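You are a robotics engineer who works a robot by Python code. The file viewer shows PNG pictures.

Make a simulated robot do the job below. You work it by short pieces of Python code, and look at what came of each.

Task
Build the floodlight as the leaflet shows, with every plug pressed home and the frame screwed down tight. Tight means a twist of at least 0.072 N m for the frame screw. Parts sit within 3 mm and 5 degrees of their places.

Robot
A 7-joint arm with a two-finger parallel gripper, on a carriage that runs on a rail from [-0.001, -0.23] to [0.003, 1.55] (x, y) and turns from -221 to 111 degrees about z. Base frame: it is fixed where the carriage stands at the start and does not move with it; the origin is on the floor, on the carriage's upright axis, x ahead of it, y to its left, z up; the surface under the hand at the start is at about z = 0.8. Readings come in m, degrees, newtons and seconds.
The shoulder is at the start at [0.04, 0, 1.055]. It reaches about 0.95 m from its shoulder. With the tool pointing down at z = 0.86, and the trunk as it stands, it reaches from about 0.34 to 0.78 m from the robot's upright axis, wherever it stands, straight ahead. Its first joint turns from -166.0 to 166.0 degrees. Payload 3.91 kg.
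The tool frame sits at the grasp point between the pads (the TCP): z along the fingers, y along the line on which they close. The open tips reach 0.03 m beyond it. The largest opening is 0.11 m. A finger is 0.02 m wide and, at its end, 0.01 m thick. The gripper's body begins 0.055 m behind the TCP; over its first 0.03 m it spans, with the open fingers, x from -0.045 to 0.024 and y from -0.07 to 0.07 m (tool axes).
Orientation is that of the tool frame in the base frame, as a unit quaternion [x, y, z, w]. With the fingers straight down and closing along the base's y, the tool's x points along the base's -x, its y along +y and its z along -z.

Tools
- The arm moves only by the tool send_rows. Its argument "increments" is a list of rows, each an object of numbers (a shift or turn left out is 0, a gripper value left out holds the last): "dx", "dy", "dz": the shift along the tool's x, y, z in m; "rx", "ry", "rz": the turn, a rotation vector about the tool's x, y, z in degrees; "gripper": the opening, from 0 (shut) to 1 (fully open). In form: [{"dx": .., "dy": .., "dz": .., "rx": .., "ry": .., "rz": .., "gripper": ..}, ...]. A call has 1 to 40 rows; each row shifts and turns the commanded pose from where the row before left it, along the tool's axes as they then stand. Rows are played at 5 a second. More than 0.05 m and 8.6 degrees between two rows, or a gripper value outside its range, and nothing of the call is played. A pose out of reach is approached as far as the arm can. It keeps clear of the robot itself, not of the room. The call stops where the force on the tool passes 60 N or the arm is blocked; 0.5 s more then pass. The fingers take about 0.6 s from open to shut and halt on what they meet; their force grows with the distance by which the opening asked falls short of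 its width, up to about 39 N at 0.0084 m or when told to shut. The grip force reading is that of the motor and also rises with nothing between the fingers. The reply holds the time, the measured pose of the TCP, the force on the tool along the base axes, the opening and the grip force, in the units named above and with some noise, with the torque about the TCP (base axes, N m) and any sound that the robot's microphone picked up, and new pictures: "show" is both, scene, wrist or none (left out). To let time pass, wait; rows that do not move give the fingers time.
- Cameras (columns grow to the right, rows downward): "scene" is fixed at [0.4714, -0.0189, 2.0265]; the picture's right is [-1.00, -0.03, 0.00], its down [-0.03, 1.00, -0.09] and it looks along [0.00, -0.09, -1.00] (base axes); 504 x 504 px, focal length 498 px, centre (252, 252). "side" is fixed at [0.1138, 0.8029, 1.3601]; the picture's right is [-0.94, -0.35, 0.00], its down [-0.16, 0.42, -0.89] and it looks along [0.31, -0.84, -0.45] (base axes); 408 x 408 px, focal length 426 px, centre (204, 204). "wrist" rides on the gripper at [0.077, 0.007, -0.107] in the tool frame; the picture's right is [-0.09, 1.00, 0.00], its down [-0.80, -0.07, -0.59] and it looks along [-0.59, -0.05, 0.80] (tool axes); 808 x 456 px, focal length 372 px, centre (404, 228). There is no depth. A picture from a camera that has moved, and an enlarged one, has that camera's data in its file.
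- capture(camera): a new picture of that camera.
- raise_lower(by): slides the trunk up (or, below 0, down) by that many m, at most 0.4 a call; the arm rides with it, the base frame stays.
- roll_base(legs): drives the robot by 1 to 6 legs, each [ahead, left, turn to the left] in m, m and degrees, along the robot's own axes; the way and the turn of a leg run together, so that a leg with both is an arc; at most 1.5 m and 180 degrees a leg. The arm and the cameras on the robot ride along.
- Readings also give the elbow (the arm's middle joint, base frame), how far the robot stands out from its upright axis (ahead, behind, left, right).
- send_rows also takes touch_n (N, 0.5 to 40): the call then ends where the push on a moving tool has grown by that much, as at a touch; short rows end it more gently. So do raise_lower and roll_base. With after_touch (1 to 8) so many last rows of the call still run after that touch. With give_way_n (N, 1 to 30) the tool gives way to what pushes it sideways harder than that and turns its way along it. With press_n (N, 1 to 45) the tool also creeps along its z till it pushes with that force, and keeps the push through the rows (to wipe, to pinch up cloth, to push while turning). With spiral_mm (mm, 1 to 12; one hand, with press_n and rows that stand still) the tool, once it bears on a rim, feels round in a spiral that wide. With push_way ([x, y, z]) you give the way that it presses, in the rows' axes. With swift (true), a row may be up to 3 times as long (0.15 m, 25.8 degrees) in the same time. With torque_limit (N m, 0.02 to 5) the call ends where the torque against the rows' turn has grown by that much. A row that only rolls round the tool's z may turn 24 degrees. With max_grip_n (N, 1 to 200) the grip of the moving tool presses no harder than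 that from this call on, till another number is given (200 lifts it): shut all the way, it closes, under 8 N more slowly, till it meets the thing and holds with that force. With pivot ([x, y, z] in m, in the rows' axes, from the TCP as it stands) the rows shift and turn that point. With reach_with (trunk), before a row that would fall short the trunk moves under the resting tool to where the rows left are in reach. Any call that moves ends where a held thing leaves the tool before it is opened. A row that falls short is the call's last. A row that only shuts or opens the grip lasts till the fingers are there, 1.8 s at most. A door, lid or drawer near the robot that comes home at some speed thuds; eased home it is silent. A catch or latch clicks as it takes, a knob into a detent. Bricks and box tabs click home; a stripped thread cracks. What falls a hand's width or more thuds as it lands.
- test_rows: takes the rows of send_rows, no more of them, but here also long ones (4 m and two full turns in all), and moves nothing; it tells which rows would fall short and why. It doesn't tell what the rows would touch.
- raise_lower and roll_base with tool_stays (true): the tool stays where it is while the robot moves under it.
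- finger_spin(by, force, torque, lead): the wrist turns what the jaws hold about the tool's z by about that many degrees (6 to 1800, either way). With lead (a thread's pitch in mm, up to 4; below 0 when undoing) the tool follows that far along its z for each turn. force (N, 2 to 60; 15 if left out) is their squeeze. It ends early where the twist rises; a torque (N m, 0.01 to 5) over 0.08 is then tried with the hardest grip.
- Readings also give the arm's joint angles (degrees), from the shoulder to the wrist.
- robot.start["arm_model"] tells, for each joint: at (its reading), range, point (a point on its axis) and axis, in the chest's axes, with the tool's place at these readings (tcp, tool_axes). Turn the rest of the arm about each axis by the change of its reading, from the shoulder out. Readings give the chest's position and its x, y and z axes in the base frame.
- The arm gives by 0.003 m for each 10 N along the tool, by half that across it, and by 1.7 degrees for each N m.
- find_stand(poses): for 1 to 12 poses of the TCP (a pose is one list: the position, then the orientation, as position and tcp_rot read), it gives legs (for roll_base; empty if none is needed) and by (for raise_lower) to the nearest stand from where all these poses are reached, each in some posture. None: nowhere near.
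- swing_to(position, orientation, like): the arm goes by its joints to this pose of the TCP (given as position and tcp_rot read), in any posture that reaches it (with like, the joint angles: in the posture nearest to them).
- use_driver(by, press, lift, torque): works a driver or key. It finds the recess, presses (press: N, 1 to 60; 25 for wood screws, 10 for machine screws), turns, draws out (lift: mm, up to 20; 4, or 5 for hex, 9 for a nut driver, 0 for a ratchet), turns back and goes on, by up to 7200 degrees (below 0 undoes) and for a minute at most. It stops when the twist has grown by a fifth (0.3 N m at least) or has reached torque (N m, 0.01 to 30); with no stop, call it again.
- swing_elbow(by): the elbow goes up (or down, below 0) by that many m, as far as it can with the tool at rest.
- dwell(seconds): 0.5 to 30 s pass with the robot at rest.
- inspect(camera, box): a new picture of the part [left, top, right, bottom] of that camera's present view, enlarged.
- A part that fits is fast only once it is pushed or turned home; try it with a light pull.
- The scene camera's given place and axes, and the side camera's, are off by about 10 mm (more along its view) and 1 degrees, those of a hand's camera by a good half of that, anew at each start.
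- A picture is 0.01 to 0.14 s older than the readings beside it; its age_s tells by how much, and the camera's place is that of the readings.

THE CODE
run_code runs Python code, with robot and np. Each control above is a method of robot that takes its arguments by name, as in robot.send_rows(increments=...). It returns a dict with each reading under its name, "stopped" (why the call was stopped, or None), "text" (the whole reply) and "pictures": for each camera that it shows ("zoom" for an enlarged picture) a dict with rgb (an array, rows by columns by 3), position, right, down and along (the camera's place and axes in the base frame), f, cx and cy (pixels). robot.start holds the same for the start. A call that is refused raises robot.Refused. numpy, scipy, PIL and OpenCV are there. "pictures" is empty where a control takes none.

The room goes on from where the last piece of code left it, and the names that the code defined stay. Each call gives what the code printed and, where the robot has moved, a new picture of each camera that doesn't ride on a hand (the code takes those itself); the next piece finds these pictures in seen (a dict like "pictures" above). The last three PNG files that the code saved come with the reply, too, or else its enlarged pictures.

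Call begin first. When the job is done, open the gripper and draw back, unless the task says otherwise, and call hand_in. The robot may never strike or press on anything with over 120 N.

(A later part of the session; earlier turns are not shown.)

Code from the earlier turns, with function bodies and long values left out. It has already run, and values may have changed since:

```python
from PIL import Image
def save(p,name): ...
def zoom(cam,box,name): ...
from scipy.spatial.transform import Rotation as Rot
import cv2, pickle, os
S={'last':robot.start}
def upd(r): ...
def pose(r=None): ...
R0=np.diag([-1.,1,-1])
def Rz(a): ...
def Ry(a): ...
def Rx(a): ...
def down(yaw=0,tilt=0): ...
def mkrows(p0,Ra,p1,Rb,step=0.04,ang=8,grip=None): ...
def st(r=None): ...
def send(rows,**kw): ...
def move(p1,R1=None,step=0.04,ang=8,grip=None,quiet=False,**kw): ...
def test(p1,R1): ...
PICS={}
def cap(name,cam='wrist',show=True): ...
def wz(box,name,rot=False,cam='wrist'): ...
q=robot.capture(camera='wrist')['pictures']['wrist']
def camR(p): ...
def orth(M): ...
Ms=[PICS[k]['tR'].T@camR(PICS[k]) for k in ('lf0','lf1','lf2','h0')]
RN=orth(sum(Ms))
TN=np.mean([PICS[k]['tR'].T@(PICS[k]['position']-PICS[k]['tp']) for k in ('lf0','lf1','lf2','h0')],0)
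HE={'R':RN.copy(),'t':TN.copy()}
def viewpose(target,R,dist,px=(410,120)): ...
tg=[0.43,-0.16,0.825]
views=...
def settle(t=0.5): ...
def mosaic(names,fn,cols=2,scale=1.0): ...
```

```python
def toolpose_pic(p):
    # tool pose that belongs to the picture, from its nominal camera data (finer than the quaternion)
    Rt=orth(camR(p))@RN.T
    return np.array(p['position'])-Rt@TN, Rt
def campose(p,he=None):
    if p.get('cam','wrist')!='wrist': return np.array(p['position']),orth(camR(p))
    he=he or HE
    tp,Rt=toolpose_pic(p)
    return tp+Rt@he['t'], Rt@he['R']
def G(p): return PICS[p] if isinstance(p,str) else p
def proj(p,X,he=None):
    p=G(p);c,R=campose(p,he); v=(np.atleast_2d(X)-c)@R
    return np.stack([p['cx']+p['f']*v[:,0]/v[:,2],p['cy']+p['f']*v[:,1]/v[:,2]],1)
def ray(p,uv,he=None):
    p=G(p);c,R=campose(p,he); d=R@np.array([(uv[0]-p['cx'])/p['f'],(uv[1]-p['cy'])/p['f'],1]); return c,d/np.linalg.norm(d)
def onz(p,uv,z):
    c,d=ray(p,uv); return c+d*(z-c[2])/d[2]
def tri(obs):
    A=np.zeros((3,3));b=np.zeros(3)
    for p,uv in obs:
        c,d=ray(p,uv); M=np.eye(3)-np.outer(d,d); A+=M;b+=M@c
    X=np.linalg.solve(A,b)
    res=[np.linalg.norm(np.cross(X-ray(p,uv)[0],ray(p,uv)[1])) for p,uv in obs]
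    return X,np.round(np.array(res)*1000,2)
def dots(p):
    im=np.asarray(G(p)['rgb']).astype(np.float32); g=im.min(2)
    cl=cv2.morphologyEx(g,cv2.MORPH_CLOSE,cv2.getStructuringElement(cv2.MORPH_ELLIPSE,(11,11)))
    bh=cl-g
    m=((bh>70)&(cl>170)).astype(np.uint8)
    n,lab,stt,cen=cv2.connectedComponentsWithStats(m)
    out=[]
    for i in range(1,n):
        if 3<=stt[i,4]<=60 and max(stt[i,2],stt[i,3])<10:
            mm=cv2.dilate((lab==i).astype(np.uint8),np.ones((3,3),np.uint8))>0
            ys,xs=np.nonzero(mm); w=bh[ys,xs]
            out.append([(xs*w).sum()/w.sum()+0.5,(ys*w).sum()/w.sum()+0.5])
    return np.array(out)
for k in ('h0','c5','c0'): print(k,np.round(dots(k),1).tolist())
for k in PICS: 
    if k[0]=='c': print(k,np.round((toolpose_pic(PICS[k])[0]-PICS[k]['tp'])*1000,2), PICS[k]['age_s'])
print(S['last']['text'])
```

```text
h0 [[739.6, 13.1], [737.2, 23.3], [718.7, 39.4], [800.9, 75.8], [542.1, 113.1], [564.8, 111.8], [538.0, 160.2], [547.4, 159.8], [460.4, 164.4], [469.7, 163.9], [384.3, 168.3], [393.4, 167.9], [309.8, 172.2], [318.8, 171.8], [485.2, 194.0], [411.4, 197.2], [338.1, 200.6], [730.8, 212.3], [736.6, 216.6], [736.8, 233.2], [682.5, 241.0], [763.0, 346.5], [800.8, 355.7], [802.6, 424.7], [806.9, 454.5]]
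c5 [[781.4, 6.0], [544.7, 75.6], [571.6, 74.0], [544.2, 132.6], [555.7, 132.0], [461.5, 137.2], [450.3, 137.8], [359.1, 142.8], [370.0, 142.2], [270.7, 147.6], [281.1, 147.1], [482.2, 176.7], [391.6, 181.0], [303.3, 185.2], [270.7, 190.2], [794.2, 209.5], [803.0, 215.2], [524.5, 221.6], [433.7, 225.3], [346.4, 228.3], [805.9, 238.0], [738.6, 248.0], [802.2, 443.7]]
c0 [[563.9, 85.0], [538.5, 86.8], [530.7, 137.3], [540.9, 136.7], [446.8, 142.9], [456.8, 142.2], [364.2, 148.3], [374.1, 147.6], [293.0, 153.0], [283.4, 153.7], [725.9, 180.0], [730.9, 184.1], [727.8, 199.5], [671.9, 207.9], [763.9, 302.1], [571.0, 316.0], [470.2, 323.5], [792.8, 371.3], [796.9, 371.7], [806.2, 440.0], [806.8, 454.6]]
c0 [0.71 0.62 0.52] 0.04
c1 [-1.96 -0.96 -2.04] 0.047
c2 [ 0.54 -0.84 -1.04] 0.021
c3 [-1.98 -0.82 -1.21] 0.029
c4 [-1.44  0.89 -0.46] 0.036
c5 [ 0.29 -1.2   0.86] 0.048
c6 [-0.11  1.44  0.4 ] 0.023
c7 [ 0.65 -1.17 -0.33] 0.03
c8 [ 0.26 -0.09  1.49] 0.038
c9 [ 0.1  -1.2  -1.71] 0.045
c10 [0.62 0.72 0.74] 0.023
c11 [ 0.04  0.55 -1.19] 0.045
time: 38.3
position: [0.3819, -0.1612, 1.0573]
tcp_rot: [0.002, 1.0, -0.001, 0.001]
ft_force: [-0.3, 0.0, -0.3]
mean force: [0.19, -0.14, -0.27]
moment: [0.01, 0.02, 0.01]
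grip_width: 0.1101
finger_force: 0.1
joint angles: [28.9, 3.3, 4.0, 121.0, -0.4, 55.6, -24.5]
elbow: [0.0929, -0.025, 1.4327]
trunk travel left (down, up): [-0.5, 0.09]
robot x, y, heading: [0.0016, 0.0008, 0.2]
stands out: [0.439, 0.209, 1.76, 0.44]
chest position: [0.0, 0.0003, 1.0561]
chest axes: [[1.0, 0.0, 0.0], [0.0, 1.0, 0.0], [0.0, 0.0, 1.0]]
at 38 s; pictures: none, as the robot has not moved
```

```python
from scipy.optimize import least_squares
a=[[309.8,172.2],[318.8,171.8],[384.3,168.3],[393.4,167.9],[460.4,164.4],[469.7,163.9],[538.0,160.2],[547.4,159.8],[542.1,113.1],[564.8,111.8]]
X0=np.array([onz('h0',u,0.825) for u in a])
names=['h0']+['c%d'%i for i in range(12)]
D={k:dots(k) for k in names}
def match(X,k,he,maxshift=25):
    P=proj(k,X,he); d=D[k]; best=None
    for i in range(len(P)):
        for j in range(len(d)):
            s=d[j]-P[i]
            if np.linalg.norm(s)>maxshift: continue
            dd=np.linalg.norm(P[:,None]+s-d[None],axis=2); m=dd.min(1)
            sc=np.sum(np.maximum(0,3.5-m))
            if best is None or sc>best[0]: best=(sc,s,[(ii,d[dd[ii].argmin()]) for ii in range(len(P)) if m[ii]<3.0])
    return best
obs=[]
for k in names:
    b=match(X0,k,HE); print(k,np.round(b[1],1),len(b[2]))
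    if k!='h0': obs+=[(k,i,u) for i,u in b[2]]
def fit(obs,X0,mode):
    def unpack(x): return {'R':RN@Rot.from_rotvec(x[:3]).as_matrix(),'t':TN+x[3:6]},x[6:].reshape(-1,3)
    TP={}
    for k in set(o[0] for o in obs):
        p=PICS[k]
        TP[k]=toolpose_pic(p) if mode=='cam' else (p['tp'],p['tR'])
    def f(x):
        he,X=unpack(x); r=[]
        for k,i,u in obs:
            tp,Rt=TP[k]; v=(X[i]-tp-Rt@he['t'])@(Rt@he['R']); p=PICS[k]
            r+=[p['cx']+p['f']*v[0]/v[2]-u[0],p['cy']+p['f']*v[1]/v[2]-u[1]]
        return np.array(r)
    s=least_squares(f,np.r_[np.zeros(6),X0.ravel()],loss='soft_l1',x_scale=0.01)
    he,X=unpack(s.x); r=f(s.x).reshape(-1,2)
    print(mode,'rms',np.sqrt((r**2).mean()),np.degrees(s.x[:3]),s.x[3:6]*1000)
    for k in names[1:]:
        m=[o[0]==k for o in obs]; print('  ',k,np.round(r[m].mean(0),2),np.round(r[m].std(0),2))
    return he,X
he1,X1=fit(obs,X0,'cam'); print(np.round(X1,4))
he2,X2=fit(obs,X0,'read'); print(np.round(X2,4))
```

```text
h0 [-0. -0.] 10
c0 [0.5 3.9] 10
c1 [ 7.3 -4. ] 10
c2 [14.8  0.7] 8
c3 [16.6 12.3] 6
c4 [12.5  6.5] 5
c5 [-4.7 -6.6] 10
c6 [-5.8  9.3] 8
c7 [-6.  13.1] 6
c8 [-0.8 19.5] 3
c9 [-4.5 16.1] 4
c10 [0.1 7.1] 10
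c11 [-0.5  0.7] 10
cam rms 1.2682346099288455 [-0.92162451 -0.08813352 -0.86578183] [10.37422782 -1.22325002 -2.18724021]
   c0 [-1.08 -0.86] [0.3 0.2]
   c1 [0.37 0.74] [0.2  0.26]
   c2 [-0.1  -0.31] [0.2  0.45]
   c3 [-0.72 -0.57] [0.35 0.29]
   c4 [-0.18 -0.05] [0.15 0.29]
   c5 [ 2.78 -0.22] [0.41 0.17]
   c6 [-0.86  0.88] [0.28 0.34]
   c7 [ 0.05 -0.11] [0.08 0.17]
   c8 [0.8  0.25] [0.12 0.31]
   c9 [0.01 2.29] [0.09 5.6 ]
   c10 [-0.09 -0.2 ] [0.31 0.39]
   c11 [0.34 0.24] [0.57 0.23]
[[ 0.4375 -0.2567  0.8385]
 [ 0.4376 -0.2494  0.8388]
 [ 0.4383 -0.1967  0.8375]
 [ 0.4385 -0.1895  0.8372]
 [ 0.439  -0.1367  0.8373]
 [ 0.4391 -0.1294  0.8373]
 [ 0.4399 -0.0759  0.8365]
 [ 0.4398 -0.0692  0.8374]
 [ 0.4044 -0.076   0.8378]
 [ 0.4047 -0.0595  0.8377]]
read rms 1.2933810346526835 [-0.40328778  0.42802509 -0.49337604] [ 9.35763376 -3.36967325 -6.05327699]
   c0 [-0.78 -0.03] [0.21 0.36]
   c1 [ 0.4  -2.46] [0.37 0.45]
   c2 [-1.62 -0.35] [0.18 0.41]
   c3 [0.45 0.02] [0.19 0.24]
   c4 [-0.1   0.52] [0.16 0.25]
   c5 [1.11 0.83] [0.43 0.22]
   c6 [-0.18 -1.46] [0.37 0.64]
   c7 [0.21 0.6 ] [0.06 0.32]
   c8 [-0.37 -0.17] [0.14 0.12]
   c9 [-1.26  1.21] [0.19 5.48]
   c10 [0.24 1.15] [0.23 0.27]
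   c11 [0.31 0.  ] [0.59 0.43]
[[ 0.4376 -0.2575  0.8369]
 [ 0.4377 -0.2501  0.8374]
 [ 0.4384 -0.1967  0.8368]
 [ 0.4385 -0.1893  0.8367]
 [ 0.4394 -0.1357  0.8361]
 [ 0.4395 -0.1283  0.836 ]
 [ 0.4405 -0.0742  0.8353]
 [ 0.4403 -0.0676  0.8366]
 [ 0.4043 -0.0735  0.8362]
 [ 0.4045 -0.0567  0.8366]]
at 38 s; pictures: none, as the robot has not moved
```

```python
obs=[]
for k in names[1:]:
    b=match(X1,k,he1,6); obs+=[(k,i,u) for i,u in b[2]]; print(k,len(b[2]),end='; ')
def fit(obs,X0,mode,extra=True,verbose=True):
    def unpack(x): return {'R':RN@Rot.from_rotvec(x[:3]).as_matrix(),'t':TN+x[3:6]},x[8:].reshape(-1,3)
    TP={}
    for k in set(o[0] for o in obs):
        p=PICS[k]
        if mode=='cam': TP[k]=toolpose_pic(p)
        elif mode=='read': TP[k]=(p['tp'],p['tR'])
        elif mode=='mix': TP[k]=(p['tp'],toolpose_pic(p)[1])
    def f(x):
        he,X=unpack(x); r=[]
        for k,i,u in obs:
            tp,Rt=TP[k]; v=(X[i]-tp-Rt@he['t'])@(Rt@he['R']); p=PICS[k]
            n=v[:2]/v[2]; n=n*(1+x[6]+x[7]*(n@n))
            r+=[p['cx']+p['f']*n[0]-u[0],p['cy']+p['f']*n[1]-u[1]]
        return np.r_[r,x[6:8]*(0.01 if extra else 1e4)]
    s=least_squares(f,np.r_[np.zeros(8),X0.ravel()],x_scale=0.01)
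    he,X=unpack(s.x); r=f(s.x)[:-2].reshape(-1,2)
    print(mode,'rms',np.sqrt((r**2).mean()),np.degrees(s.x[:3]),s.x[3:6]*1000,s.x[6:8])
    if verbose:
      for k in sorted(TP):
        m=[o[0]==k for o in obs]; print('  ',k,np.round(r[m].mean(0),2),np.round(r[m].std(0),2))
    return he,X
print()
for mode in('cam','read'):
    he,X=fit(obs,X1,mode); print(np.round(X,4))
    he,X=fit(obs,X1,mode,False,False)
for k in names[1:]:
    p=PICS[k]; print(k,np.round(np.degrees(Rot.from_matrix(toolpose_pic(p)[1]@p['tR'].T).as_rotvec()),2),np.round((toolpose_pic(p)[0]-p['tp'])*1000,2))
```

```text
c0 10; c1 10; c2 8; c3 10; c4 8; c5 10; c6 9; c7 6; c8 10; c9 9; c10 10; c11 10; 
cam rms 0.8084891567293698 [-1.57500118 -0.64518788  0.31730082] [ 8.48197367 -0.56673476 -0.15179143] [-0.05435802 -0.03206368]
   c0 [-1.19 -0.82] [0.26 0.33]
   c1 [0.03 0.58] [0.26 0.17]
   c10 [-0.19 -0.23] [0.1  0.37]
   c11 [0.33 0.55] [0.52 0.23]
   c2 [-0.11 -0.6 ] [0.21 0.37]
   c3 [-0.39 -0.46] [0.5  0.38]
   c4 [-0.29 -0.27] [0.22 0.37]
   c5 [ 2.52 -0.18] [0.27 0.29]
   c6 [-0.77  0.69] [0.24 0.58]
   c7 [-0.29 -0.15] [0.2  0.13]
   c8 [0.2  0.18] [0.42 0.41]
   c9 [-0.29  0.59] [0.29 0.68]
[[ 0.4354 -0.2619  0.8385]
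 [ 0.4356 -0.2542  0.8386]
 [ 0.4377 -0.1988  0.8377]
 [ 0.438  -0.1912  0.8376]
 [ 0.44   -0.1358  0.8373]
 [ 0.4403 -0.1282  0.8373]
 [ 0.4421 -0.0726  0.8376]
 [ 0.4423 -0.0653  0.8383]
 [ 0.4054 -0.0711  0.8377]
 [ 0.4057 -0.0537  0.8378]]
cam rms 0.8574106077841406 [-0.90597282 -0.46784156  0.05338903] [11.38590741 -0.48807549 -4.70505748] [-4.12907074e-06  1.47477421e-06]
read rms 0.9515733661599162 [-0.56468255 -0.3188756   0.98836588] [ 8.29203598 -2.18815345 -5.62951947] [-0.01991168 -0.03904382]
   c0 [-0.94  0.2 ] [0.3  0.18]
   c1 [ 0.35 -2.27] [0.4  0.64]
   c10 [0.23 1.12] [0.33 0.09]
   c11 [0.57 0.34] [0.69 0.18]
   c2 [-1.5  -0.47] [0.19 0.32]
   c3 [0.68 0.17] [0.19 0.36]
   c4 [0.38 0.49] [0.28 0.15]
   c5 [1.   1.28] [0.55 0.44]
   c6 [-0.08 -1.05] [0.29 0.51]
   c7 [0.64 0.88] [0.04 0.28]
   c8 [-0.61 -0.46] [0.92 0.35]
   c9 [-0.69  0.05] [0.11 0.59]
[[ 0.435  -0.2608  0.8357]
 [ 0.4354 -0.2533  0.8356]
 [ 0.4376 -0.198   0.8363]
 [ 0.438  -0.1905  0.8364]
 [ 0.4404 -0.1357  0.8366]
 [ 0.4407 -0.1282  0.8366]
 [ 0.4432 -0.0732  0.8363]
 [ 0.4434 -0.0659  0.8367]
 [ 0.4066 -0.0712  0.8364]
 [ 0.407  -0.0536  0.8363]]
read rms 0.9747886551962474 [-0.35522718 -0.14562918  0.73747026] [10.66463914 -2.40022898 -9.19897766] [ 1.70577048e-06 -3.09507238e-06]
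c0 [-0.04 -0.12  0.07] [0.71 0.62 0.52]
c1 [-0.03 -0.04 -0.03] [-1.96 -0.96 -2.04]
c2 [ 0.19  0.08 -0.11] [ 0.54 -0.84 -1.04]
c3 [-0.06  0.21  0.03] [-1.98 -0.82 -1.21]
c4 [-0.01  0.05 -0.03] [-1.44  0.89 -0.46]
c5 [ 0.1  -0.22 -0.02] [ 0.29 -1.2   0.86]
c6 [ 0.03 -0.03 -0.02] [-0.11  1.44  0.4 ]
c7 [-0.11 -0.01 -0.03] [ 0.65 -1.17 -0.33]
c8 [0.01 0.05 0.08] [ 0.26 -0.09  1.49]
c9 [0.04 0.04 0.06] [ 0.1  -1.2  -1.71]
c10 [ 0.07 -0.22 -0.02] [0.62 0.72 0.74]
c11 [ 0.15 -0.01  0.05] [ 0.04  0.55 -1.19]
at 38 s; pictures: none, as the robot has not moved
```

```python
R=down(0,0)
move([0.40,-0.165,0.96],R); settle()
log=[]
def rec(tag):
    r=settle(); p=cap('t',show=False); d=dots(p)
    P=proj(p,X1,he1); 
    dd=np.linalg.norm(P[:,None]-d[None],axis=2); 
    u=np.array([d[j] for j in dd.argmin(1)]); ok=dd.min(1)<6
    log.append((tag,p,u,ok,r))
    tp,Rt=toolpose_pic(p)
    v=[(X1[i]-p['tp']-p['tR']@he1['t'])@(Rt@he1['R']) for i in range(10)]
    Pr=np.array([[404+371.9*a[0]/a[2],228+371.9*a[1]/a[2]] for a in v])
    print(tag,'read',np.round(p['tp']*1000,1),'cam',np.round(tp*1000,1),'rot',np.round(np.degrees(Rot.from_matrix(Rt@R0.T).as_rotvec()),2),'resid cam',np.round((P-u)[ok].mean(0),2),'resid read',np.round((Pr-u)[ok].mean(0),2),ok.sum(),r['joint angles'])
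rec('start')
for ax in ('dx','dy','dz'):
    for s in (0.01,-0.01,-0.01,0.01):
        send([{ax:s}]); rec(ax+'%+.2f'%s)
send([{'dx':0}]); rec('zero')
send([{'dx':0}]); rec('zero')
```

```text
t 39.4 p [ 0.4013 -0.1661  0.9596] ypr [0.3 0.1 0. ] F [0.3, 0.2, 0.5] M [-0.04, 0.01, 0.0] w 0.1101 ff 0.1 stop None
    ["joints allow a turn about the tool's z of: [260.0, -210.0]"]
start read [ 401.3 -166.1  959.7] cam [ 401.7 -164.4  959.9] rot [0.17 0.13 0.2 ] resid cam [-1.68 -1.14] resid read [ 0.71 -0.57] 10 [32.1, 15.2, 8.6, 124.4, -3.5, 40.8, -21.4]
dx+0.01 read [ 391.8 -163.2  959.1] cam [ 390.6 -164.5  959. ] rot [0.03 0.1  0.38] resid cam [-0.6   0.36] resid read [-2.63 -1.2 ] 9 [32.6, 14.0, 8.4, 126.1, -3.3, 40.3, -22.2]
dx-0.01 read [ 400.5 -163.6  959.3] cam [ 402.6 -163.6  958.2] rot [0.17 0.02 0.41] resid cam [-1.78 -1.33] resid read [-2.57  0.48] 10 [31.9, 15.2, 8.5, 124.4, -3.5, 40.7, -21.3]
dx-0.01 read [ 412.1 -163.3  958.4] cam [ 412.  -162.4  958. ] rot [0.12 0.14 0.38] resid cam [-2.56  0.89] resid read [-1.57  0.56] 10 [31.3, 16.3, 8.6, 122.8, -3.7, 41.3, -20.6]
dx+0.01 read [ 403.4 -163.8  958.3] cam [ 403.4 -164.4  958.9] rot [0.14 0.06 0.28] resid cam [-0.13 -1.82] resid read [-1.25 -1.44] 10 [31.8, 15.3, 8.4, 124.3, -3.5, 40.8, -21.3]
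dy+0.01 read [ 402.5 -154.7  959.4] cam [ 402.  -153.5  958.3] rot [0.01 0.15 0.28] resid cam [-1.34 -0.08] resid read [ 0.47 -1.47] 10 [30.9, 14.9, 8.7, 125.0, -3.5, 40.5, -20.0]
dy-0.01 read [ 402.2 -163.8  958.5] cam [ 401.9 -163.6  959. ] rot [-0.09  0.13  0.33] resid cam [-1.02 -0.65] resid read [-0.38 -0.7 ] 10 [31.8, 15.2, 8.3, 124.4, -3.4, 40.7, -21.4]
dy-0.01 read [ 401.4 -173.3  958.2] cam [ 401.7 -173.4  958.9] rot [-0.05  0.15  0.32] resid cam [-2.3   0.17] resid read [-2.19  1.17] 10 [32.8, 15.8, 7.9, 123.7, -3.4, 41.0, -22.8]
dy+0.01 read [ 402.4 -163.7  958.6] cam [ 400.6 -163.7  958.6] rot [0.06 0.15 0.32] resid cam [-1.06  1.75] resid read [-1.21 -0.51] 10 [31.7, 15.2, 8.3, 124.4, -3.4, 40.8, -21.4]
dz+0.01 read [ 401.7 -163.3  948.5] cam [ 401.6 -164.8  948.4] rot [0.07 0.12 0.27] resid cam [ 0.49 -0.29] resid read [-1.84 -0.3 ] 7 [31.5, 16.4, 8.1, 124.9, -3.7, 39.1, -21.2]
dz-0.01 read [ 402.8 -162.9  958.7] cam [ 401.8 -163.3  958.7] rot [0.06 0.16 0.34] resid cam [-1.69  0.11] resid read [-2.43 -1.05] 10 [31.7, 15.2, 8.2, 124.4, -3.4, 40.8, -21.5]
dz-0.01 read [ 402.4 -163.4  969.2] cam [ 402.  -163.4  968.6] rot [0.06 0.14 0.31] resid cam [-0.65  0.48] resid read [-0.86 -0.29] 10 [31.7, 14.2, 8.3, 123.8, -3.1, 42.4, -21.6]
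dz+0.01 read [ 401.6 -163.   959. ] cam [ 401.  -163.6  958.8] rot [0.1  0.11 0.35] resid cam [-1.39  0.73] resid read [-2.61 -0.07] 10 [31.6, 15.2, 8.1, 124.4, -3.3, 40.8, -21.5]
zero read [ 401.5 -163.   959. ] cam [ 401.  -163.5  958.8] rot [0.1  0.12 0.36] resid cam [-1.5   0.68] resid read [-2.58  0.  ] 10 [31.6, 15.2, 8.1, 124.4, -3.3, 40.8, -21.5]
zero read [ 401.5 -163.   959. ] cam [ 401.  -163.5  958.8] rot [0.1  0.12 0.36] resid cam [-1.5   0.71] resid read [-2.59  0.03] 10 [31.6, 15.2, 8.1, 124.4, -3.3, 40.8, -21.5]
at 55 s; pictures: scene, side
```

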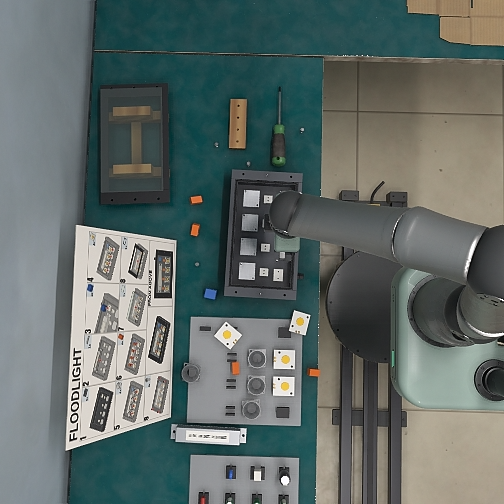

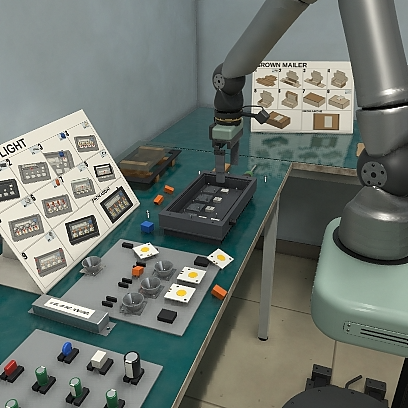

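```python
u0=log[-1][2]
for tag,p,u,ok,r in log:
    print(tag,np.round((u-u0)[ok].mean(0),2),np.round((u-u0)[ok].std(0),2))
```

```text
start [1.28 0.07] [0.09 0.03]
dx+0.01 [ 0.47 13.72] [2.94 1.28]
dx-0.01 [0.21 0.02] [0.17 0.04]
dx-0.01 [ -0.65 -14.48] [2.67 1.24]
dx+0.01 [-0.1  -1.11] [0.37 0.17]
dy+0.01 [-14.46   0.8 ] [0.57 0.15]
dy-0.01 [0.32 0.04] [0.11 0.04]
dy-0.01 [16.02 -1.24] [1.   0.49]
dy+0.01 [ 0.09 -0.26] [0.06 0.05]
dz+0.01 [1.79 7.23] [4.   0.65]
dz-0.01 [ 0.06 -0.19] [0.03 0.03]
dz-0.01 [-1.94 -7.39] [3.29 0.48]
dz+0.01 [ 0.08 -0.08] [0.02 0.02]
zero [-0.01 -0.  ] [0.01 0.01]
zero [0. 0.] [0. 0.]
at 55 s; pictures: none, as the robot has not moved
```

```python
import time
cs=[l for l in log if l[0] in('dx-0.01','dx+0.01','dy-0.01','dy+0.01','dz-0.01','dz+0.01') and abs(l[1]['tp']-[0.402,-0.1636,0.9587]).max()<0.004]
CMD={'p':np.mean([l[1]['tp'] for l in cs],0),'R':orth(sum(toolpose_pic(l[1])[1]+l[1]['tR'] for l in cs)),'vp':0.3**2,'vr':0.04**2}
def rpose(r): return np.array(r['position'],float), Rot.from_quat(r['tcp_rot']).as_matrix()
def pose(r=None):
    if r is not None: return rpose(r)
    return CMD['p'].copy(),CMD['R'].copy()
def kf(p,R,sp=0.7,sr=0.1):
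    k=CMD['vp']/(CMD['vp']+sp**2); inn=p-CMD['p']
    CMD['p']=CMD['p']+k*inn; CMD['vp']*=(1-k)
    k=CMD['vr']/(CMD['vr']+sr**2); rv=Rot.from_matrix(R@CMD['R'].T).as_rotvec()
    CMD['R']=Rot.from_rotvec(k*rv).as_matrix()@CMD['R']; CMD['vr']*=(1-k)
    return inn*1000,np.degrees(rv)
def prop(rows,pivot=None):
    p,R=CMD['p'],CMD['R']
    for w in rows:
        t=np.array([w.get('dx',0),w.get('dy',0),w.get('dz',0)]); dR=Rot.from_rotvec(np.radians([w.get('rx',0),w.get('ry',0),w.get('rz',0)])).as_matrix()
        p=p+R@t; R=R@dR
    CMD['p'],CMD['R']=p,R
def reset(r):
    CMD['p'],CMD['R']=rpose(r); CMD['vp']=0.8**2; CMD['vr']=0.12**2
def send(rows,**kw):
    r=upd(robot.send_rows(increments=rows,**kw))
    if r['stopped'] or any(k in kw for k in('press_n','give_way_n','spiral_mm','pivot')): reset(r)
    else: prop(rows)
    return r
def st(r=None):
    r=r or S['last']
    p,R=rpose(r)
    e=Rot.from_matrix(R@R0.T).as_euler('ZYX',degrees=True)
    print('t',r['time'],'p',np.round(p,4),'d_cmd',np.round((p-CMD['p'])*1000,1),'ypr',np.round(e,1),'F',r.get('mean force',r['ft_force']),'M',r['moment'],'w',r['grip_width'],'ff',r['finger_force'],'stop',r['stopped'])
    extra=[l for l in r['text'].split('\n') if l.split(':')[0] not in ('time','position','tcp_rot','ft_force','mean force','moment','grip_width','finger_force','joint angles','elbow','trunk travel left (down, up)','robot x, y, heading','stands out','chest position','chest axes',"joints allow a turn about the tool's z of")]
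    if extra: print('   ',extra)
tg=[0.44,-0.15,0.837]
views=[(0,0,0.24),(30,0,0.22),(60,-20,0.24),(90,0,0.25),(120,-25,0.25),(150,0,0.23),(180,0,0.23),(170,-20,0.24),(90,20,0.28),(0,-35,0.26),(-30,0,0.22),(-60,20,0.27),(-90,0,0.25),(-120,-25,0.25),(-150,0,0.22),(-90,-30,0.28),(0,20,0.27),(0,0,0.33),(0,0,0.21)]
CH=[]
for i,v in enumerate(views):
    R=down(v[0],v[1]); P=viewpose(tg,R,v[2],(410,150))
    assert P[2]>0.92,P
    r=move(P,R,step=0.03,ang=7,quiet=True)
    if r['stopped']: break
    r=settle(); p=cap('d%d'%i,show=False); p['rd']=rpose(r); p['ja']=r['joint angles']
    print(i,np.round(P,3),np.round((p['rd'][0]-P)*1000,1),np.round((toolpose_pic(p)[0]-P)*1000,1),np.round(np.degrees(Rot.from_matrix(toolpose_pic(p)[1]@R.T).as_rotvec()),2),r['joint angles'])
```

```text
0 [ 0.418 -0.151  0.948] [-0.3  0.4  1.6] [0.2 0.8 0.9] [ 0.11  0.08 -0.17] [29.1, 17.5, 8.4, 123.1, -4.0, 39.8, -17.8]
1 [ 0.429 -0.158  0.93 ] [ 0.3 -0.2  0.2] [ 1.2 -0.1  0.9] [ 0.08 -0.26 -0.16] [34.3, 21.3, 13.9, 121.7, -8.1, 37.8, -44.7]
2 [ 0.45  -0.135  0.949] [-0.  1.  2.] [-1.3 -0.7 -0.3] [ 0.28  0.01 -0.3 ] [20.4, 23.9, 12.8, 115.5, -30.0, 53.0, -47.2]
3 [ 0.441 -0.176  0.957] [ 0.3 -0.4  1.6] [-1.4  0.3  1.2] [ 0.05 -0.16 -0.3 ] [45.2, 21.5, 25.3, 117.3, -13.1, 43.6, -101.7]
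4 [ 0.427 -0.126  0.957] [ 0.6 -0.4  0.3] [-0.8 -1.5 -0.4] [ 0.41  0.23 -0.26] [25.7, 12.4, 18.4, 133.9, -53.6, 29.2, -81.4]
5 [ 0.456 -0.158  0.939] [-0.4 -0.9 -0.7] [-0.4 -1.4 -1.3] [ 0.07  0.2  -0.03] [51.0, 27.0, 36.5, 116.5, -22.9, 43.8, -150.6]
6 [ 0.458 -0.149  0.939] [ 0.5 -1.2  0.7] [-0.9 -1.5 -0.7] [-0.16  0.18 -0.4 ] [60.9, 31.9, 51.0, 116.7, -34.2, 47.3, -169.4]
7 [ 0.423 -0.146  0.949] [ 0.3  0.1 -0.7] [-0.2 -1.9 -0.1] [0.11 0.08 0.1 ] [75.9, 19.4, 58.4, 135.1, -41.4, 18.7, -154.3]
8 [ 0.44  -0.237  0.963] [-0.8 -0.5  1.1] [-1.9 -0.2  0.7] [ 0.1  -0.11 -0.18] [71.1, 35.7, 44.5, 104.4, -7.9, 59.2, -115.4]
9 [ 0.489 -0.151  0.961] [-0.6  0.3  1.9] [ 0.5  0.5 -0.1] [ 0.08 -0.12 -0.07] [23.7, 41.6, 13.1, 86.4, -15.0, 88.1, -5.7]
10 [ 0.427 -0.144  0.93 ] [ 0.7 -1.1  0.3] [ 0.2 -0.8  1.3] [ 0.05  0.2  -0.24] [28.6, 20.3, 9.3, 122.4, -5.3, 37.9, 14.6]
11 [ 0.4   -0.081  0.956] [ 1.8 -0.8  1.6] [ 2.2 -1.8  2. ] [ 0.29 -0.01  0.03] [-2.0, 8.4, -6.1, 137.3, -35.0, 27.5, 86.4]
12 [ 0.439 -0.124  0.957] [ 0.3 -0.7  0. ] [ 0.3 -1.7  0.2] [-0.07  0.21  0.2 ] [14.0, 17.6, -3.7, 120.6, 1.6, 42.1, 71.1]
13 [ 0.426 -0.173  0.957] [-0.5 -0.2  0.9] [-0.3 -1.6  0.3] [-0.18  0.2   0.04] [36.2, 20.2, 0.3, 120.6, 34.2, 47.6, 58.9]
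14 [ 0.451 -0.142  0.93 ] [-0.4 -0.6  1. ] [-0.7 -2.3  1.6] [-0.05  0.03 -0.26] [5.6, 23.0, -15.9, 118.7, 9.8, 39.4, 122.4]
15 [ 0.44  -0.19   0.984] [-0.9  0.1  1. ] [ 0.2 -1.7  1.6] [-0.03  0.09 -0.32] [38.1, 26.7, 2.3, 105.8, 24.7, 68.0, 41.0]
16 [ 0.36  -0.15   0.956] [ 0.4 -1.   1.5] [-0.5 -0.2  0.3] [ 0.09  0.07 -0.02] [48.7, 4.4, 18.0, 142.9, 29.4, 18.0, -57.7]
17 [ 0.381 -0.149  1.03 ] [ 0.2 -1.1  0.5] [-1.2  0.9  1.3] [ 0.12  0.07 -0.03] [38.7, 4.7, 15.6, 124.0, -1.7, 51.7, -22.0]
18 [ 0.43  -0.152  0.921] [ 0.3 -0.3 -0.1] [-0.3 -0.3  1.3] [0.04 0.12 0.  ] [36.2, 22.5, 17.3, 121.9, -11.0, 37.2, -11.3]
at 98 s; pictures: scene, side
```

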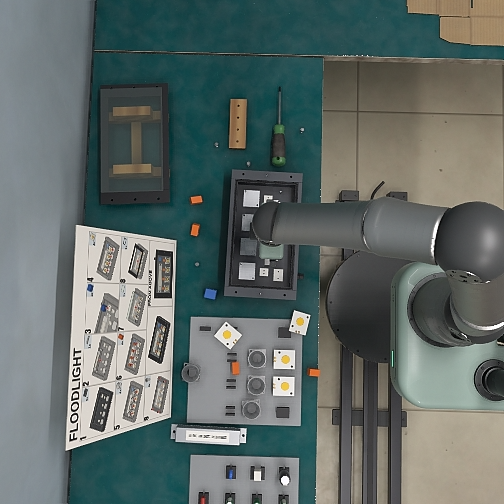

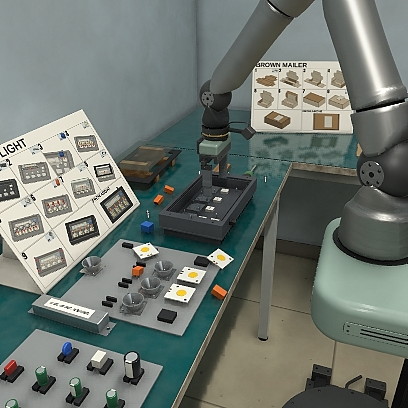

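```python
dn=['d%d'%i for i in range(19)]; cn=['c%d'%i for i in range(12)]
for k in cn: PICS[k]['rd']=(PICS[k]['tp'],PICS[k]['tR'])
RN=orth(sum(PICS[k]['rd'][1].T@camR(PICS[k]) for k in dn+cn))
TN=np.mean([PICS[k]['rd'][1].T@(PICS[k]['position']-PICS[k]['rd'][0]) for k in dn+cn],0); print(TN,RN)
he1,X1=fit(obs,X1,'cam',False,False)
for k in dn: D[k]=dots(k)
obs=[]
for k in dn+cn:
    b=match(X1,k,he1,7); obs+=[(k,i,u) for i,u in b[2]]; print(k,len(b[2]),end='; ')
def rvec(Ra,Rb): return Rot.from_matrix(Ra@Rb.T).as_rotvec()
def bundle(obs,X0,keys,extra=False,sig=0.15):
    base={k:PICS[k]['rd'] for k in keys}; cp={k:toolpose_pic(PICS[k]) for k in keys}
    nX=len(X0); ki={k:i for i,k in enumerate(keys)}
    oi=np.array([ki[o[0]] for o in obs]); xi=np.array([o[1] for o in obs]); U=np.array([o[2] for o in obs])
    F=np.array([[PICS[o[0]]['f'],PICS[o[0]]['cx'],PICS[o[0]]['cy']] for o in obs])
    bp=np.array([base[k][0] for k in keys]); bR=np.array([base[k][1] for k in keys])
    cpp=np.array([cp[k][0] for k in keys]); cr=np.array([rvec(cp[k][1],base[k][1]) for k in keys])
    isd=np.array([k[0]=='d' for k in keys])
    dp=np.array([PICS[k]['tp'] for k in keys]); dR=np.array([PICS[k]['tR'] for k in keys])
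    P0=np.array([0.402,-0.1636,0.9587])
    def unpack(x):
        he={'R':RN@Rot.from_rotvec(x[:3]).as_matrix(),'t':TN+x[3:6]}
        V=x[14+3*nX:].reshape(-1,6)
        return he,x[14:14+3*nX].reshape(-1,3),bp+V[:,:3],Rot.from_rotvec(V[:,3:]).as_matrix()@bR,V
    def parts(x):
        he,X,tp,tR,V=unpack(x)
        c=tp+tR@he['t']; Rc=tR@he['R']
        v=np.einsum('nij,ni->nj',Rc[oi],X[xi]-c[oi]); n=v[:,:2]/v[:,2:]; n=n*(1+x[6]+x[7]*(n*n).sum(1))[:,None]
        ri=F[:,1:]+F[:,:1]*n-U
        Ro=Rot.from_rotvec(x[11:14]).as_matrix()
        cmdp=(dp-P0)@Ro.T+P0+x[8:11]; cmdR=Ro@dR
        e1=(tp-cmdp)[isd]; e2=Rot.from_matrix(tR@cmdR.transpose(0,2,1)).as_rotvec()[isd]
        return ri,V[:,:3],V[:,3:],tp-cpp,V[:,3:]-cr,e1,e2
    def f(x):
        ri,a,b,c,d,e1,e2=parts(x)
        return np.r_[ri.ravel()/sig,a.ravel()/0.0006,b.ravel()/np.radians(0.09),c.ravel()/0.0006,d.ravel()/np.radians(0.09),e1.ravel()/0.0003,e2.ravel()/np.radians(0.06),x[6:8]*(1 if extra else 1e5)]
    s=least_squares(f,np.r_[np.zeros(14),X0.ravel(),np.zeros(6*len(keys))],x_scale=0.001,loss='soft_l1',f_scale=2)
    he,X,tp,tR,V=unpack(s.x); pr=parts(s.x)
    sd=np.sqrt(np.diag(np.linalg.inv(s.jac.T@s.jac)))
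    print('\ncost',s.cost,'px',pr[0].std(),'read',pr[1].std(0)*1000,np.degrees(pr[2].std(0)),'cam',pr[3].std(0)*1000,np.degrees(pr[4].std(0)),'cmd',pr[5].std(0)*1000,np.degrees(pr[6].std(0)))
    print('he rot',np.degrees(s.x[:3]),'+-',np.degrees(sd[:3]),'t',s.x[3:6]*1000,'+-',sd[3:6]*1000,'f,k',s.x[6:8],sd[6:8],'cmd off',s.x[8:11]*1000,np.degrees(s.x[11:14]))
    print(np.round(X,4))
    return he,X,s,dict(zip(keys,zip(tp,tR))),pr
np.set_printoptions(precision=4,suppress=True,linewidth=160)
out=bundle(obs,X1,dn+cn,True)
out=bundle(obs,X1,dn+cn,False)
```

```text
[ 0.07751003  0.00679356 -0.1065273 ] [[-8.84198688e-02 -8.00947130e-01 -5.92170265e-01]
 [ 9.96083292e-01 -7.10764235e-02 -5.25948338e-02]
 [ 3.63366254e-05 -5.94501335e-01  8.04094622e-01]]
cam rms 0.857410607784154 [-0.90597282 -0.46784151  0.05338898] [11.39185201 -0.49796027 -4.68960813] [-4.12907067e-06  1.47477437e-06]
d0 10; d1 9; d2 10; d3 8; d4 10; d5 10; d6 10; d7 10; d8 10; d9 10; d10 10; d11 10; d12 10; d13 10; d14 10; d15 10; d16 10; d17 10; d18 7; c0 10; c1 10; c2 8; c3 10; c4 8; c5 10; c6 9; c7 6; c8 10; c9 9; c10 10; c11 10; 
cost 355.8717123302801 px 0.18330400284312198 read [0.5903 0.5501 0.748 ] [0.0646 0.0703 0.0567] cam [0.4896 0.651  0.626 ] [0.0643 0.0535 0.0388] cmd [0.3361 0.365  0.3179] [0.0667 0.0915 0.1495]
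he rot [-0.1622 -0.4577  0.4251] +- [0.0376 0.0618 0.09  ] t [ 3.6836 -1.7446  6.1361] +- [0.2988 0.2107 0.5784] f,k [ 0.0011 -0.0012] [0.0019 0.0019] cmd off [-0.1986 -0.6911  0.7872] [ 0.0438  0.0895 -0.1658]
[[ 0.4351 -0.2535  0.8359]
 [ 0.4354 -0.2465  0.8359]
 [ 0.4372 -0.1955  0.8359]
 [ 0.4375 -0.1885  0.836 ]
 [ 0.4393 -0.1374  0.836 ]
 [ 0.4396 -0.1304  0.8359]
 [ 0.4414 -0.0793  0.836 ]
 [ 0.4417 -0.0723  0.836 ]
 [ 0.4074 -0.0776  0.836 ]
 [ 0.408  -0.0616  0.836 ]]

cost 356.93062028300216 px 0.18574913375866262 read [0.5906 0.5457 0.7485] [0.0654 0.0705 0.0563] cam [0.4939 0.6541 0.633 ] [0.0659 0.0536 0.0383] cmd [0.3287 0.3643 0.3166] [0.0646 0.0913 0.15  ]
he rot [-0.1486 -0.449   0.4181] +- [0.0327 0.0611 0.0898] t [ 3.5925 -1.7905  6.0692] +- [0.2794 0.208  0.5663] f,k [ 0. -0.] [0. 0.] cmd off [-0.2013 -0.6886  0.7773] [ 0.0442  0.0895 -0.1664]
[[ 0.4351 -0.2536  0.836 ]
 [ 0.4354 -0.2466  0.836 ]
 [ 0.4372 -0.1955  0.836 ]
 [ 0.4375 -0.1885  0.836 ]
 [ 0.4393 -0.1374  0.836 ]
 [ 0.4396 -0.1303  0.8359]
 [ 0.4414 -0.0792  0.836 ]
 [ 0.4417 -0.0722  0.8361]
 [ 0.4074 -0.0775  0.836 ]
 [ 0.408  -0.0615  0.8361]]
at 98 s; pictures: none, as the robot has not moved
```

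```python
he,XS,s,TP,pr=out
HE.update(he)
for k in TP: PICS[k]['est']=TP[k]
Ro=Rot.from_rotvec(s.x[11:14]).as_matrix(); P0=np.array([0.402,-0.1636,0.9587])
CMD['p']=Ro@(CMD['p']-P0)+P0+s.x[8:11]; CMD['R']=Ro@CMD['R']; CMD['vp']=0.15**2; CMD['vr']=0.03**2
def campose(p,he=None):
    if p.get('cam','wrist')!='wrist': return np.array(p['position']),orth(camR(p))
    he=he or HE
    tp,Rt=p['est'] if 'est' in p else toolpose_pic(p)
    return tp+Rt@he['t'], Rt@he['R']
def estimate(p,free=True):
    a=rpose(S['last']); b=toolpose_pic(p)
    m=(a[0]+b[0])/2; mR=orth(a[1]+b[1])
    if not free: return (m,mR),0.43,0.06
    v=CMD['vp']+0.33**2; k=v/(v+0.43**2); vr=CMD['vr']+0.1**2; kr=vr/(vr+0.06**2)
    tp=CMD['p']+k*(m-CMD['p']); tR=Rot.from_rotvec(kr*rvec(mR,CMD['R'])).as_matrix()@CMD['R']
    if np.linalg.norm(m-CMD['p'])>0.003: 
        print('cmd/reading differ',(m-CMD['p'])*1000); return (m,mR),0.43,0.06
    if S.get('kf_at') is None or np.linalg.norm(S['kf_at']-CMD['p'])>0.002:
        CMD['vp']+=0.05**2; CMD['vr']+=0.01**2
        kf(m,mR,0.55,0.12); S['kf_at']=CMD['p'].copy()
    return (tp,tR),np.sqrt(v*(1-k)),0.06
def cap(name,show=True,k=1,box=(0,0,808,342),free=True,rest=True):
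    if rest: settle()
    p=dict(robot.capture(camera='wrist')['pictures']['wrist']); p['cam']='wrist'
    p['rd']=rpose(S['last']); p['tp'],p['tR']=pose(); p['est'],p['sp'],p['sr']=estimate(p,free); p['w']=S['last']['grip_width']
    p['lo']=p['rgb']
    if k>1:
        big=cv2.resize(np.asarray(p['rgb']).astype(np.uint8),None,fx=k,fy=k,interpolation=cv2.INTER_CUBIC)
        tw,th=808/k,456/k
        nx=int(np.ceil((box[2]-box[0])/tw-1e-6)); ny=int(np.ceil((box[3]-box[1])/th-1e-6))
        for i in range(nx):
            for j in range(ny):
                x0=min(box[0]+i*tw,808-tw); y0=min(box[1]+j*th,456-th)
                z=robot.inspect(camera='wrist',box=[x0,y0,x0+tw,y0+th])['pictures']['zoom']
                # map by the zoom picture's own camera data
                Hm=np.array([[p['f']*k,0,p['cx']*k-.5],[0,p['f']*k,p['cy']*k-.5],[0,0,1]])@(camR(p).T@camR(z) if np.abs(camR(p)-camR(z)).max()>0.01 else np.eye(3))@np.linalg.inv(np.array([[z['f'],0,z['cx']-.5],[0,z['f'],z['cy']-.5],[0,0,1]]))
                sz=(big.shape[1],big.shape[0])
                wv=cv2.warpPerspective(np.asarray(z['rgb']).astype(np.uint8),Hm,sz,borderMode=cv2.BORDER_REPLICATE); m=cv2.warpPerspective(np.full((456,808),255,np.uint8),Hm,sz)>127
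                big[m]=wv[m]
        S['lastz']=z
        p['rgb']=big; p['f']*=k; p['cx']*=k; p['cy']*=k
    p['k']=k
    PICS[name]=p
    if show: Image.fromarray(np.asarray(p['lo']).astype(np.uint8)).save(name+'.png')
    return p
move([0.47,-0.163,0.98],down(0,-25))
t0=time.time(); p=cap('H1',k=4); print(time.time()-t0,{k:v for k,v in S['lastz'].items() if k!='rgb'},p['position'],p['along'])
Image.fromarray(cv2.resize(p['rgb'][:1368,400:2900],None,fx=0.6,fy=0.6,interpolation=cv2.INTER_AREA)).save('a.png')
```

```text
t 99.1 p [ 0.47   -0.162   0.9809] d_cmd [0.  1.  0.9] ypr [-0.3 25.2 -0.2] F [-0.9, -1.0, 0.5] M [0.01, -0.06, -0.03] w 0.1101 ff 0.0 stop None
22.17658257484436 {'position': array([ 0.4451, -0.1551,  1.1096]), 'right': array([ 0.0811,  0.996 , -0.039 ]), 'down': array([ 0.9775, -0.0717,  0.1988]), 'along': array([ 0.1951, -0.0543, -0.9792]), 'f': 1487.6, 'cx': -808.0, 'cy': 0.0, 'age_s': 0.023} [ 0.4451 -0.1551  1.1096] [ 0.1951 -0.0543 -0.9792]
at 100 s; pictures: scene, side, H1.png, a.png
```

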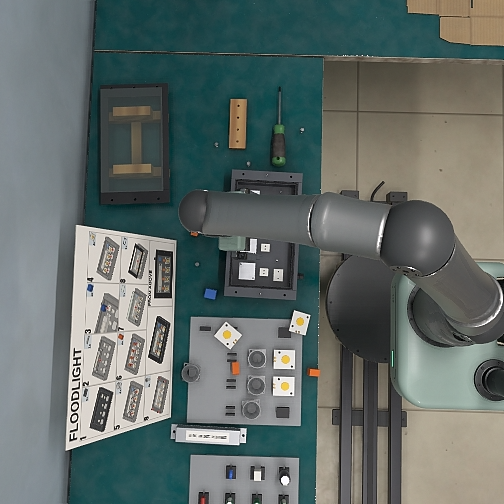

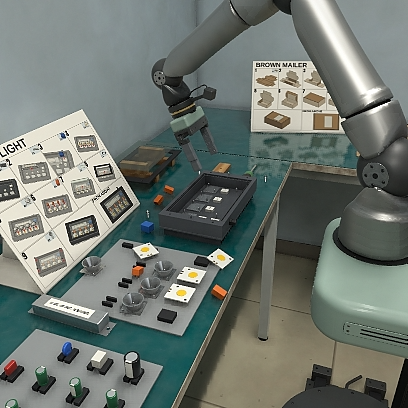

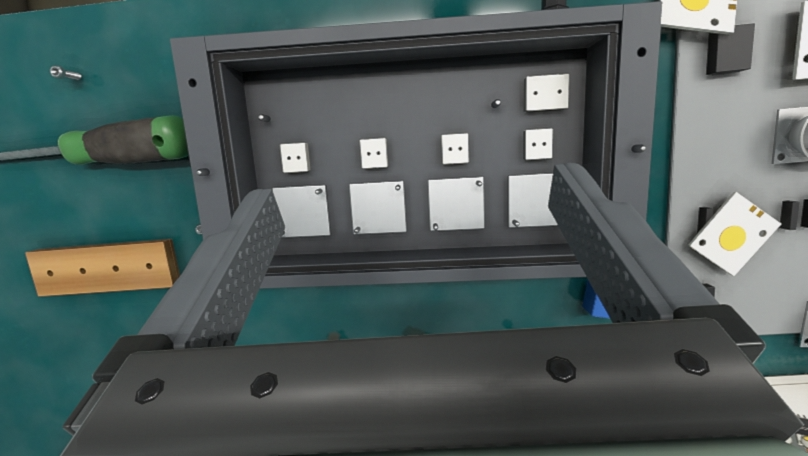

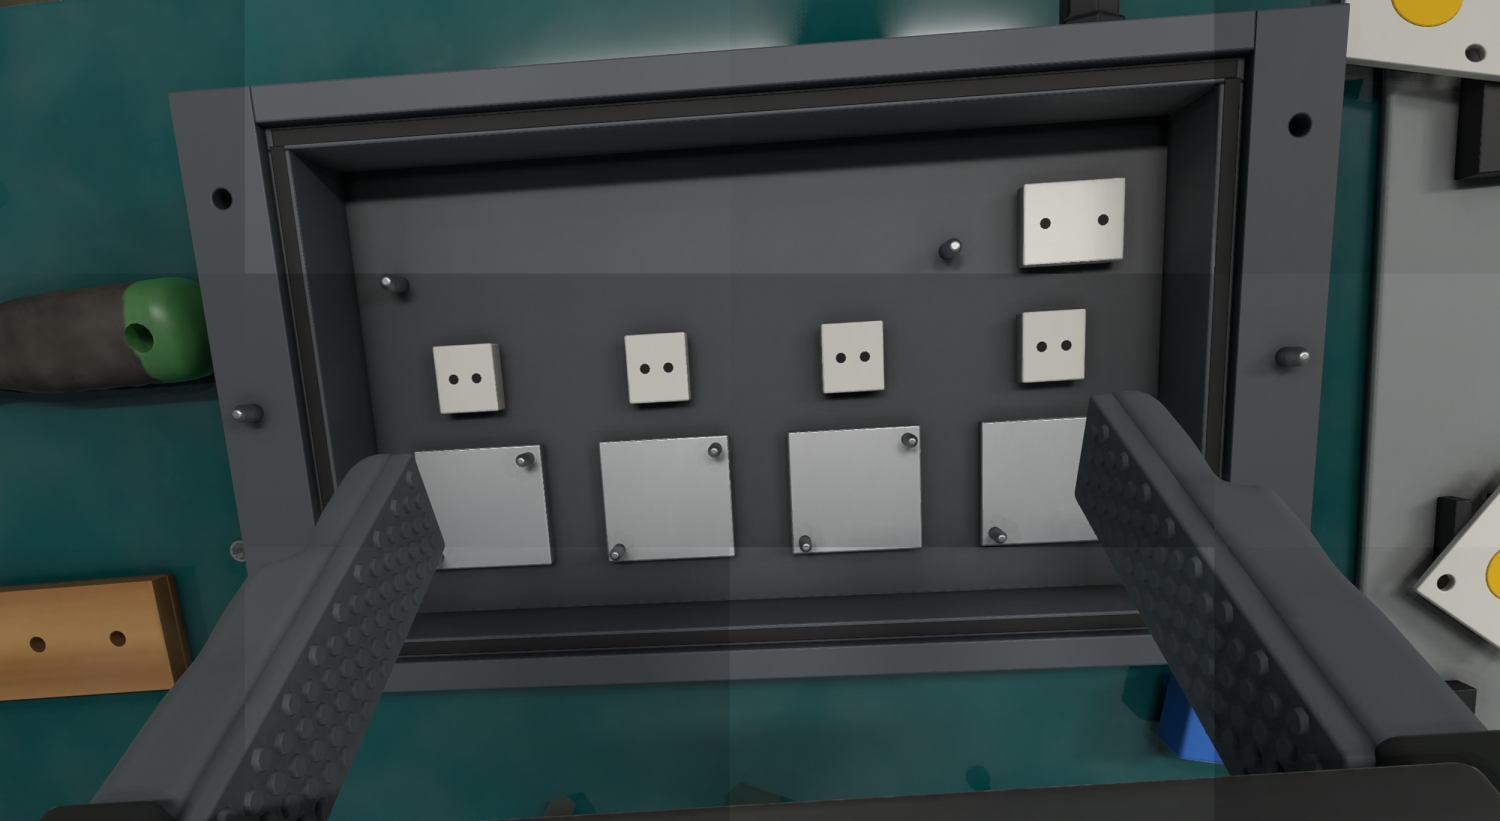

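```python
def findblob(p,uv,rad,dark=True):
    p=G(p); im=np.asarray(p['rgb']).astype(np.float32).mean(2) if 'gray' not in p else p['gray']; p['gray']=im
    u,v=uv; R=int(rad*2.2+2)
    for it in range(4):
        x0,y0=int(u)-R,int(v)-R
        if x0<0 or y0<0 or x0+2*R+1>im.shape[1] or y0+2*R+1>im.shape[0]: return None
        w=im[y0:y0+2*R+1,x0:x0+2*R+1]; yy,xx=np.mgrid[y0:y0+2*R+1,x0:x0+2*R+1]+0.5
        d=np.hypot(xx-u,yy-v); ring=(d>rad*1.5)&(d<rad*2.1)
        bg=np.median(w[ring]); a=(bg-w) if dark else (w-bg)
        pk=a[d<rad*1.6].max()
        if pk<20: return None
        a=np.clip(a/pk-0.25,0,0.5)*(d<rad*1.7)
        if a.sum()<=0: return None
        u,v=(a*xx).sum()/a.sum(),(a*yy).sum()/a.sum()
    if np.percentile(w[ring],10)<bg*0.75 and dark: return None
    return np.array([u,v])
def pnp(p,X,U,sig=0.15):
    p=G(p); tp0,tR0=p.setdefault('est0',p['est']); X=np.array(X);U=np.array(U)
    def f(x):
        p['est']=(tp0+x[:3],Rot.from_rotvec(x[3:]).as_matrix()@tR0)
        return np.r_[((proj(p,X)-U)/(sig*p.get('k',1)**0.5)).ravel(),x[:3]/0.0004,x[3:]/np.radians(0.08)]
    s=least_squares(f,np.zeros(6),x_scale=1e-3,loss='soft_l1'); r=f(s.x)
    print('pnp n',len(X),'shift',np.round(s.x[:3]*1000,2),np.round(np.degrees(s.x[3:]),2),'px',np.round((proj(p,X)-U).std(),2))
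def refine(p,XX=None,maxd=4):
    p=G(p); XX=XS if XX is None else XX; k=p.get('k',1)
    lo=dict(p); lo.update(rgb=p['lo'],f=p['f']/k,cx=p['cx']/k,cy=p['cy']/k)
    P=proj(p,XX); c,_=campose(p); Xo=[];Uo=[]
    for X,u in zip(XX,P):
        rad=p['f']*0.0016/np.linalg.norm(X-c); b=findblob(p,u,rad)
        if b is not None and np.linalg.norm(b-u)<maxd*k: Xo.append(X);Uo.append(b)
    if len(Xo)>=2: pnp(p,Xo,Uo)
    else: print('too few dots',len(Xo))
refine('H1')
R=down(90,-10); move(viewpose([0.445,-0.19,0.83],R,0.3,(410,150)),R); cap('H2',k=3,box=(135,0,673,304)); refine('H2')
R=down(-90,-10); move(viewpose([0.445,-0.135,0.83],R,0.3,(410,150)),R); cap('H3',k=3,box=(135,0,673,304)); refine('H3')
def crop(p,box,name,scale=1.0,grid=50,marks=None,gamma=1.0):
    p=G(p); im=np.asarray(p['rgb']).astype(np.uint8); x0,y0,x1,y1=[int(b) for b in box]
    x0=max(x0,0);y0=max(y0,0)
    c=cv2.resize(im[y0:y1,x0:x1],None,fx=scale,fy=scale,interpolation=cv2.INTER_CUBIC if scale>1 else cv2.INTER_AREA)
    if gamma!=1: c=(255*(c/255.)**gamma).astype(np.uint8)
    if grid:
        for x in range((x0//grid+1)*grid,x1,grid):
            X=int((x-x0)*scale); cv2.line(c,(X,0),(X,8),(255,255,0),1); cv2.putText(c,str(x),(X-14,20),0,0.35,(255,255,0),1)
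        for y in range((y0//grid+1)*grid,y1,grid):
            Y=int((y-y0)*scale); cv2.line(c,(0,Y),(8,Y),(255,255,0),1); cv2.putText(c,str(y),(10,Y+4),0,0.35,(255,255,0),1)
    if marks is not None:
        for m in marks:
            m=np.atleast_2d(m); P=((proj(p,m)-[x0,y0])*scale-0.5)
            if len(m)==1: cv2.drawMarker(c,tuple(int(round(a)) for a in P[0]),(255,0,0),cv2.MARKER_CROSS,9,1)
            else: cv2.polylines(c,[np.round(P*16).astype(np.int32)],False,(255,0,0),1,cv2.LINE_AA,4)
    if name: Image.fromarray(c).save(name+'.png')
    return c
crop('H2',(700,0,1800,912),'a',grid=100);crop('H3',(700,0,1800,912),'b',grid=100);
```

```text
pnp n 10 shift [-0.25 -0.53  0.27] [-0.02  0.02  0.01] px 0.05
t 102.4 p [ 0.4413 -0.2031  1.0061] d_cmd [-0.4  0.8 -0.9] ypr [89.9 10.1  0.1] F [-0.7, 0.1, 0.2] M [0.0, -0.03, -0.03] w 0.1101 ff 0.1 stop None
pnp n 10 shift [-0.2  -0.15 -0.29] [-0.01  0.02 -0.  ] px 0.06
t 107.9 p [ 0.4485 -0.1217  1.0081] d_cmd [ 0.2 -0.6  1.1] ypr [-90.   10.   -0.1] F [0.1, -0.5, 0.1] M [0.02, -0.02, 0.02] w 0.1101 ff 0.0 stop None
pnp n 10 shift [ 0.11  0.76 -0.21] [ 0.02 -0.01  0.05] px 0.07
at 108 s; pictures: scene, side, H3.png, a.png, b.png
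```

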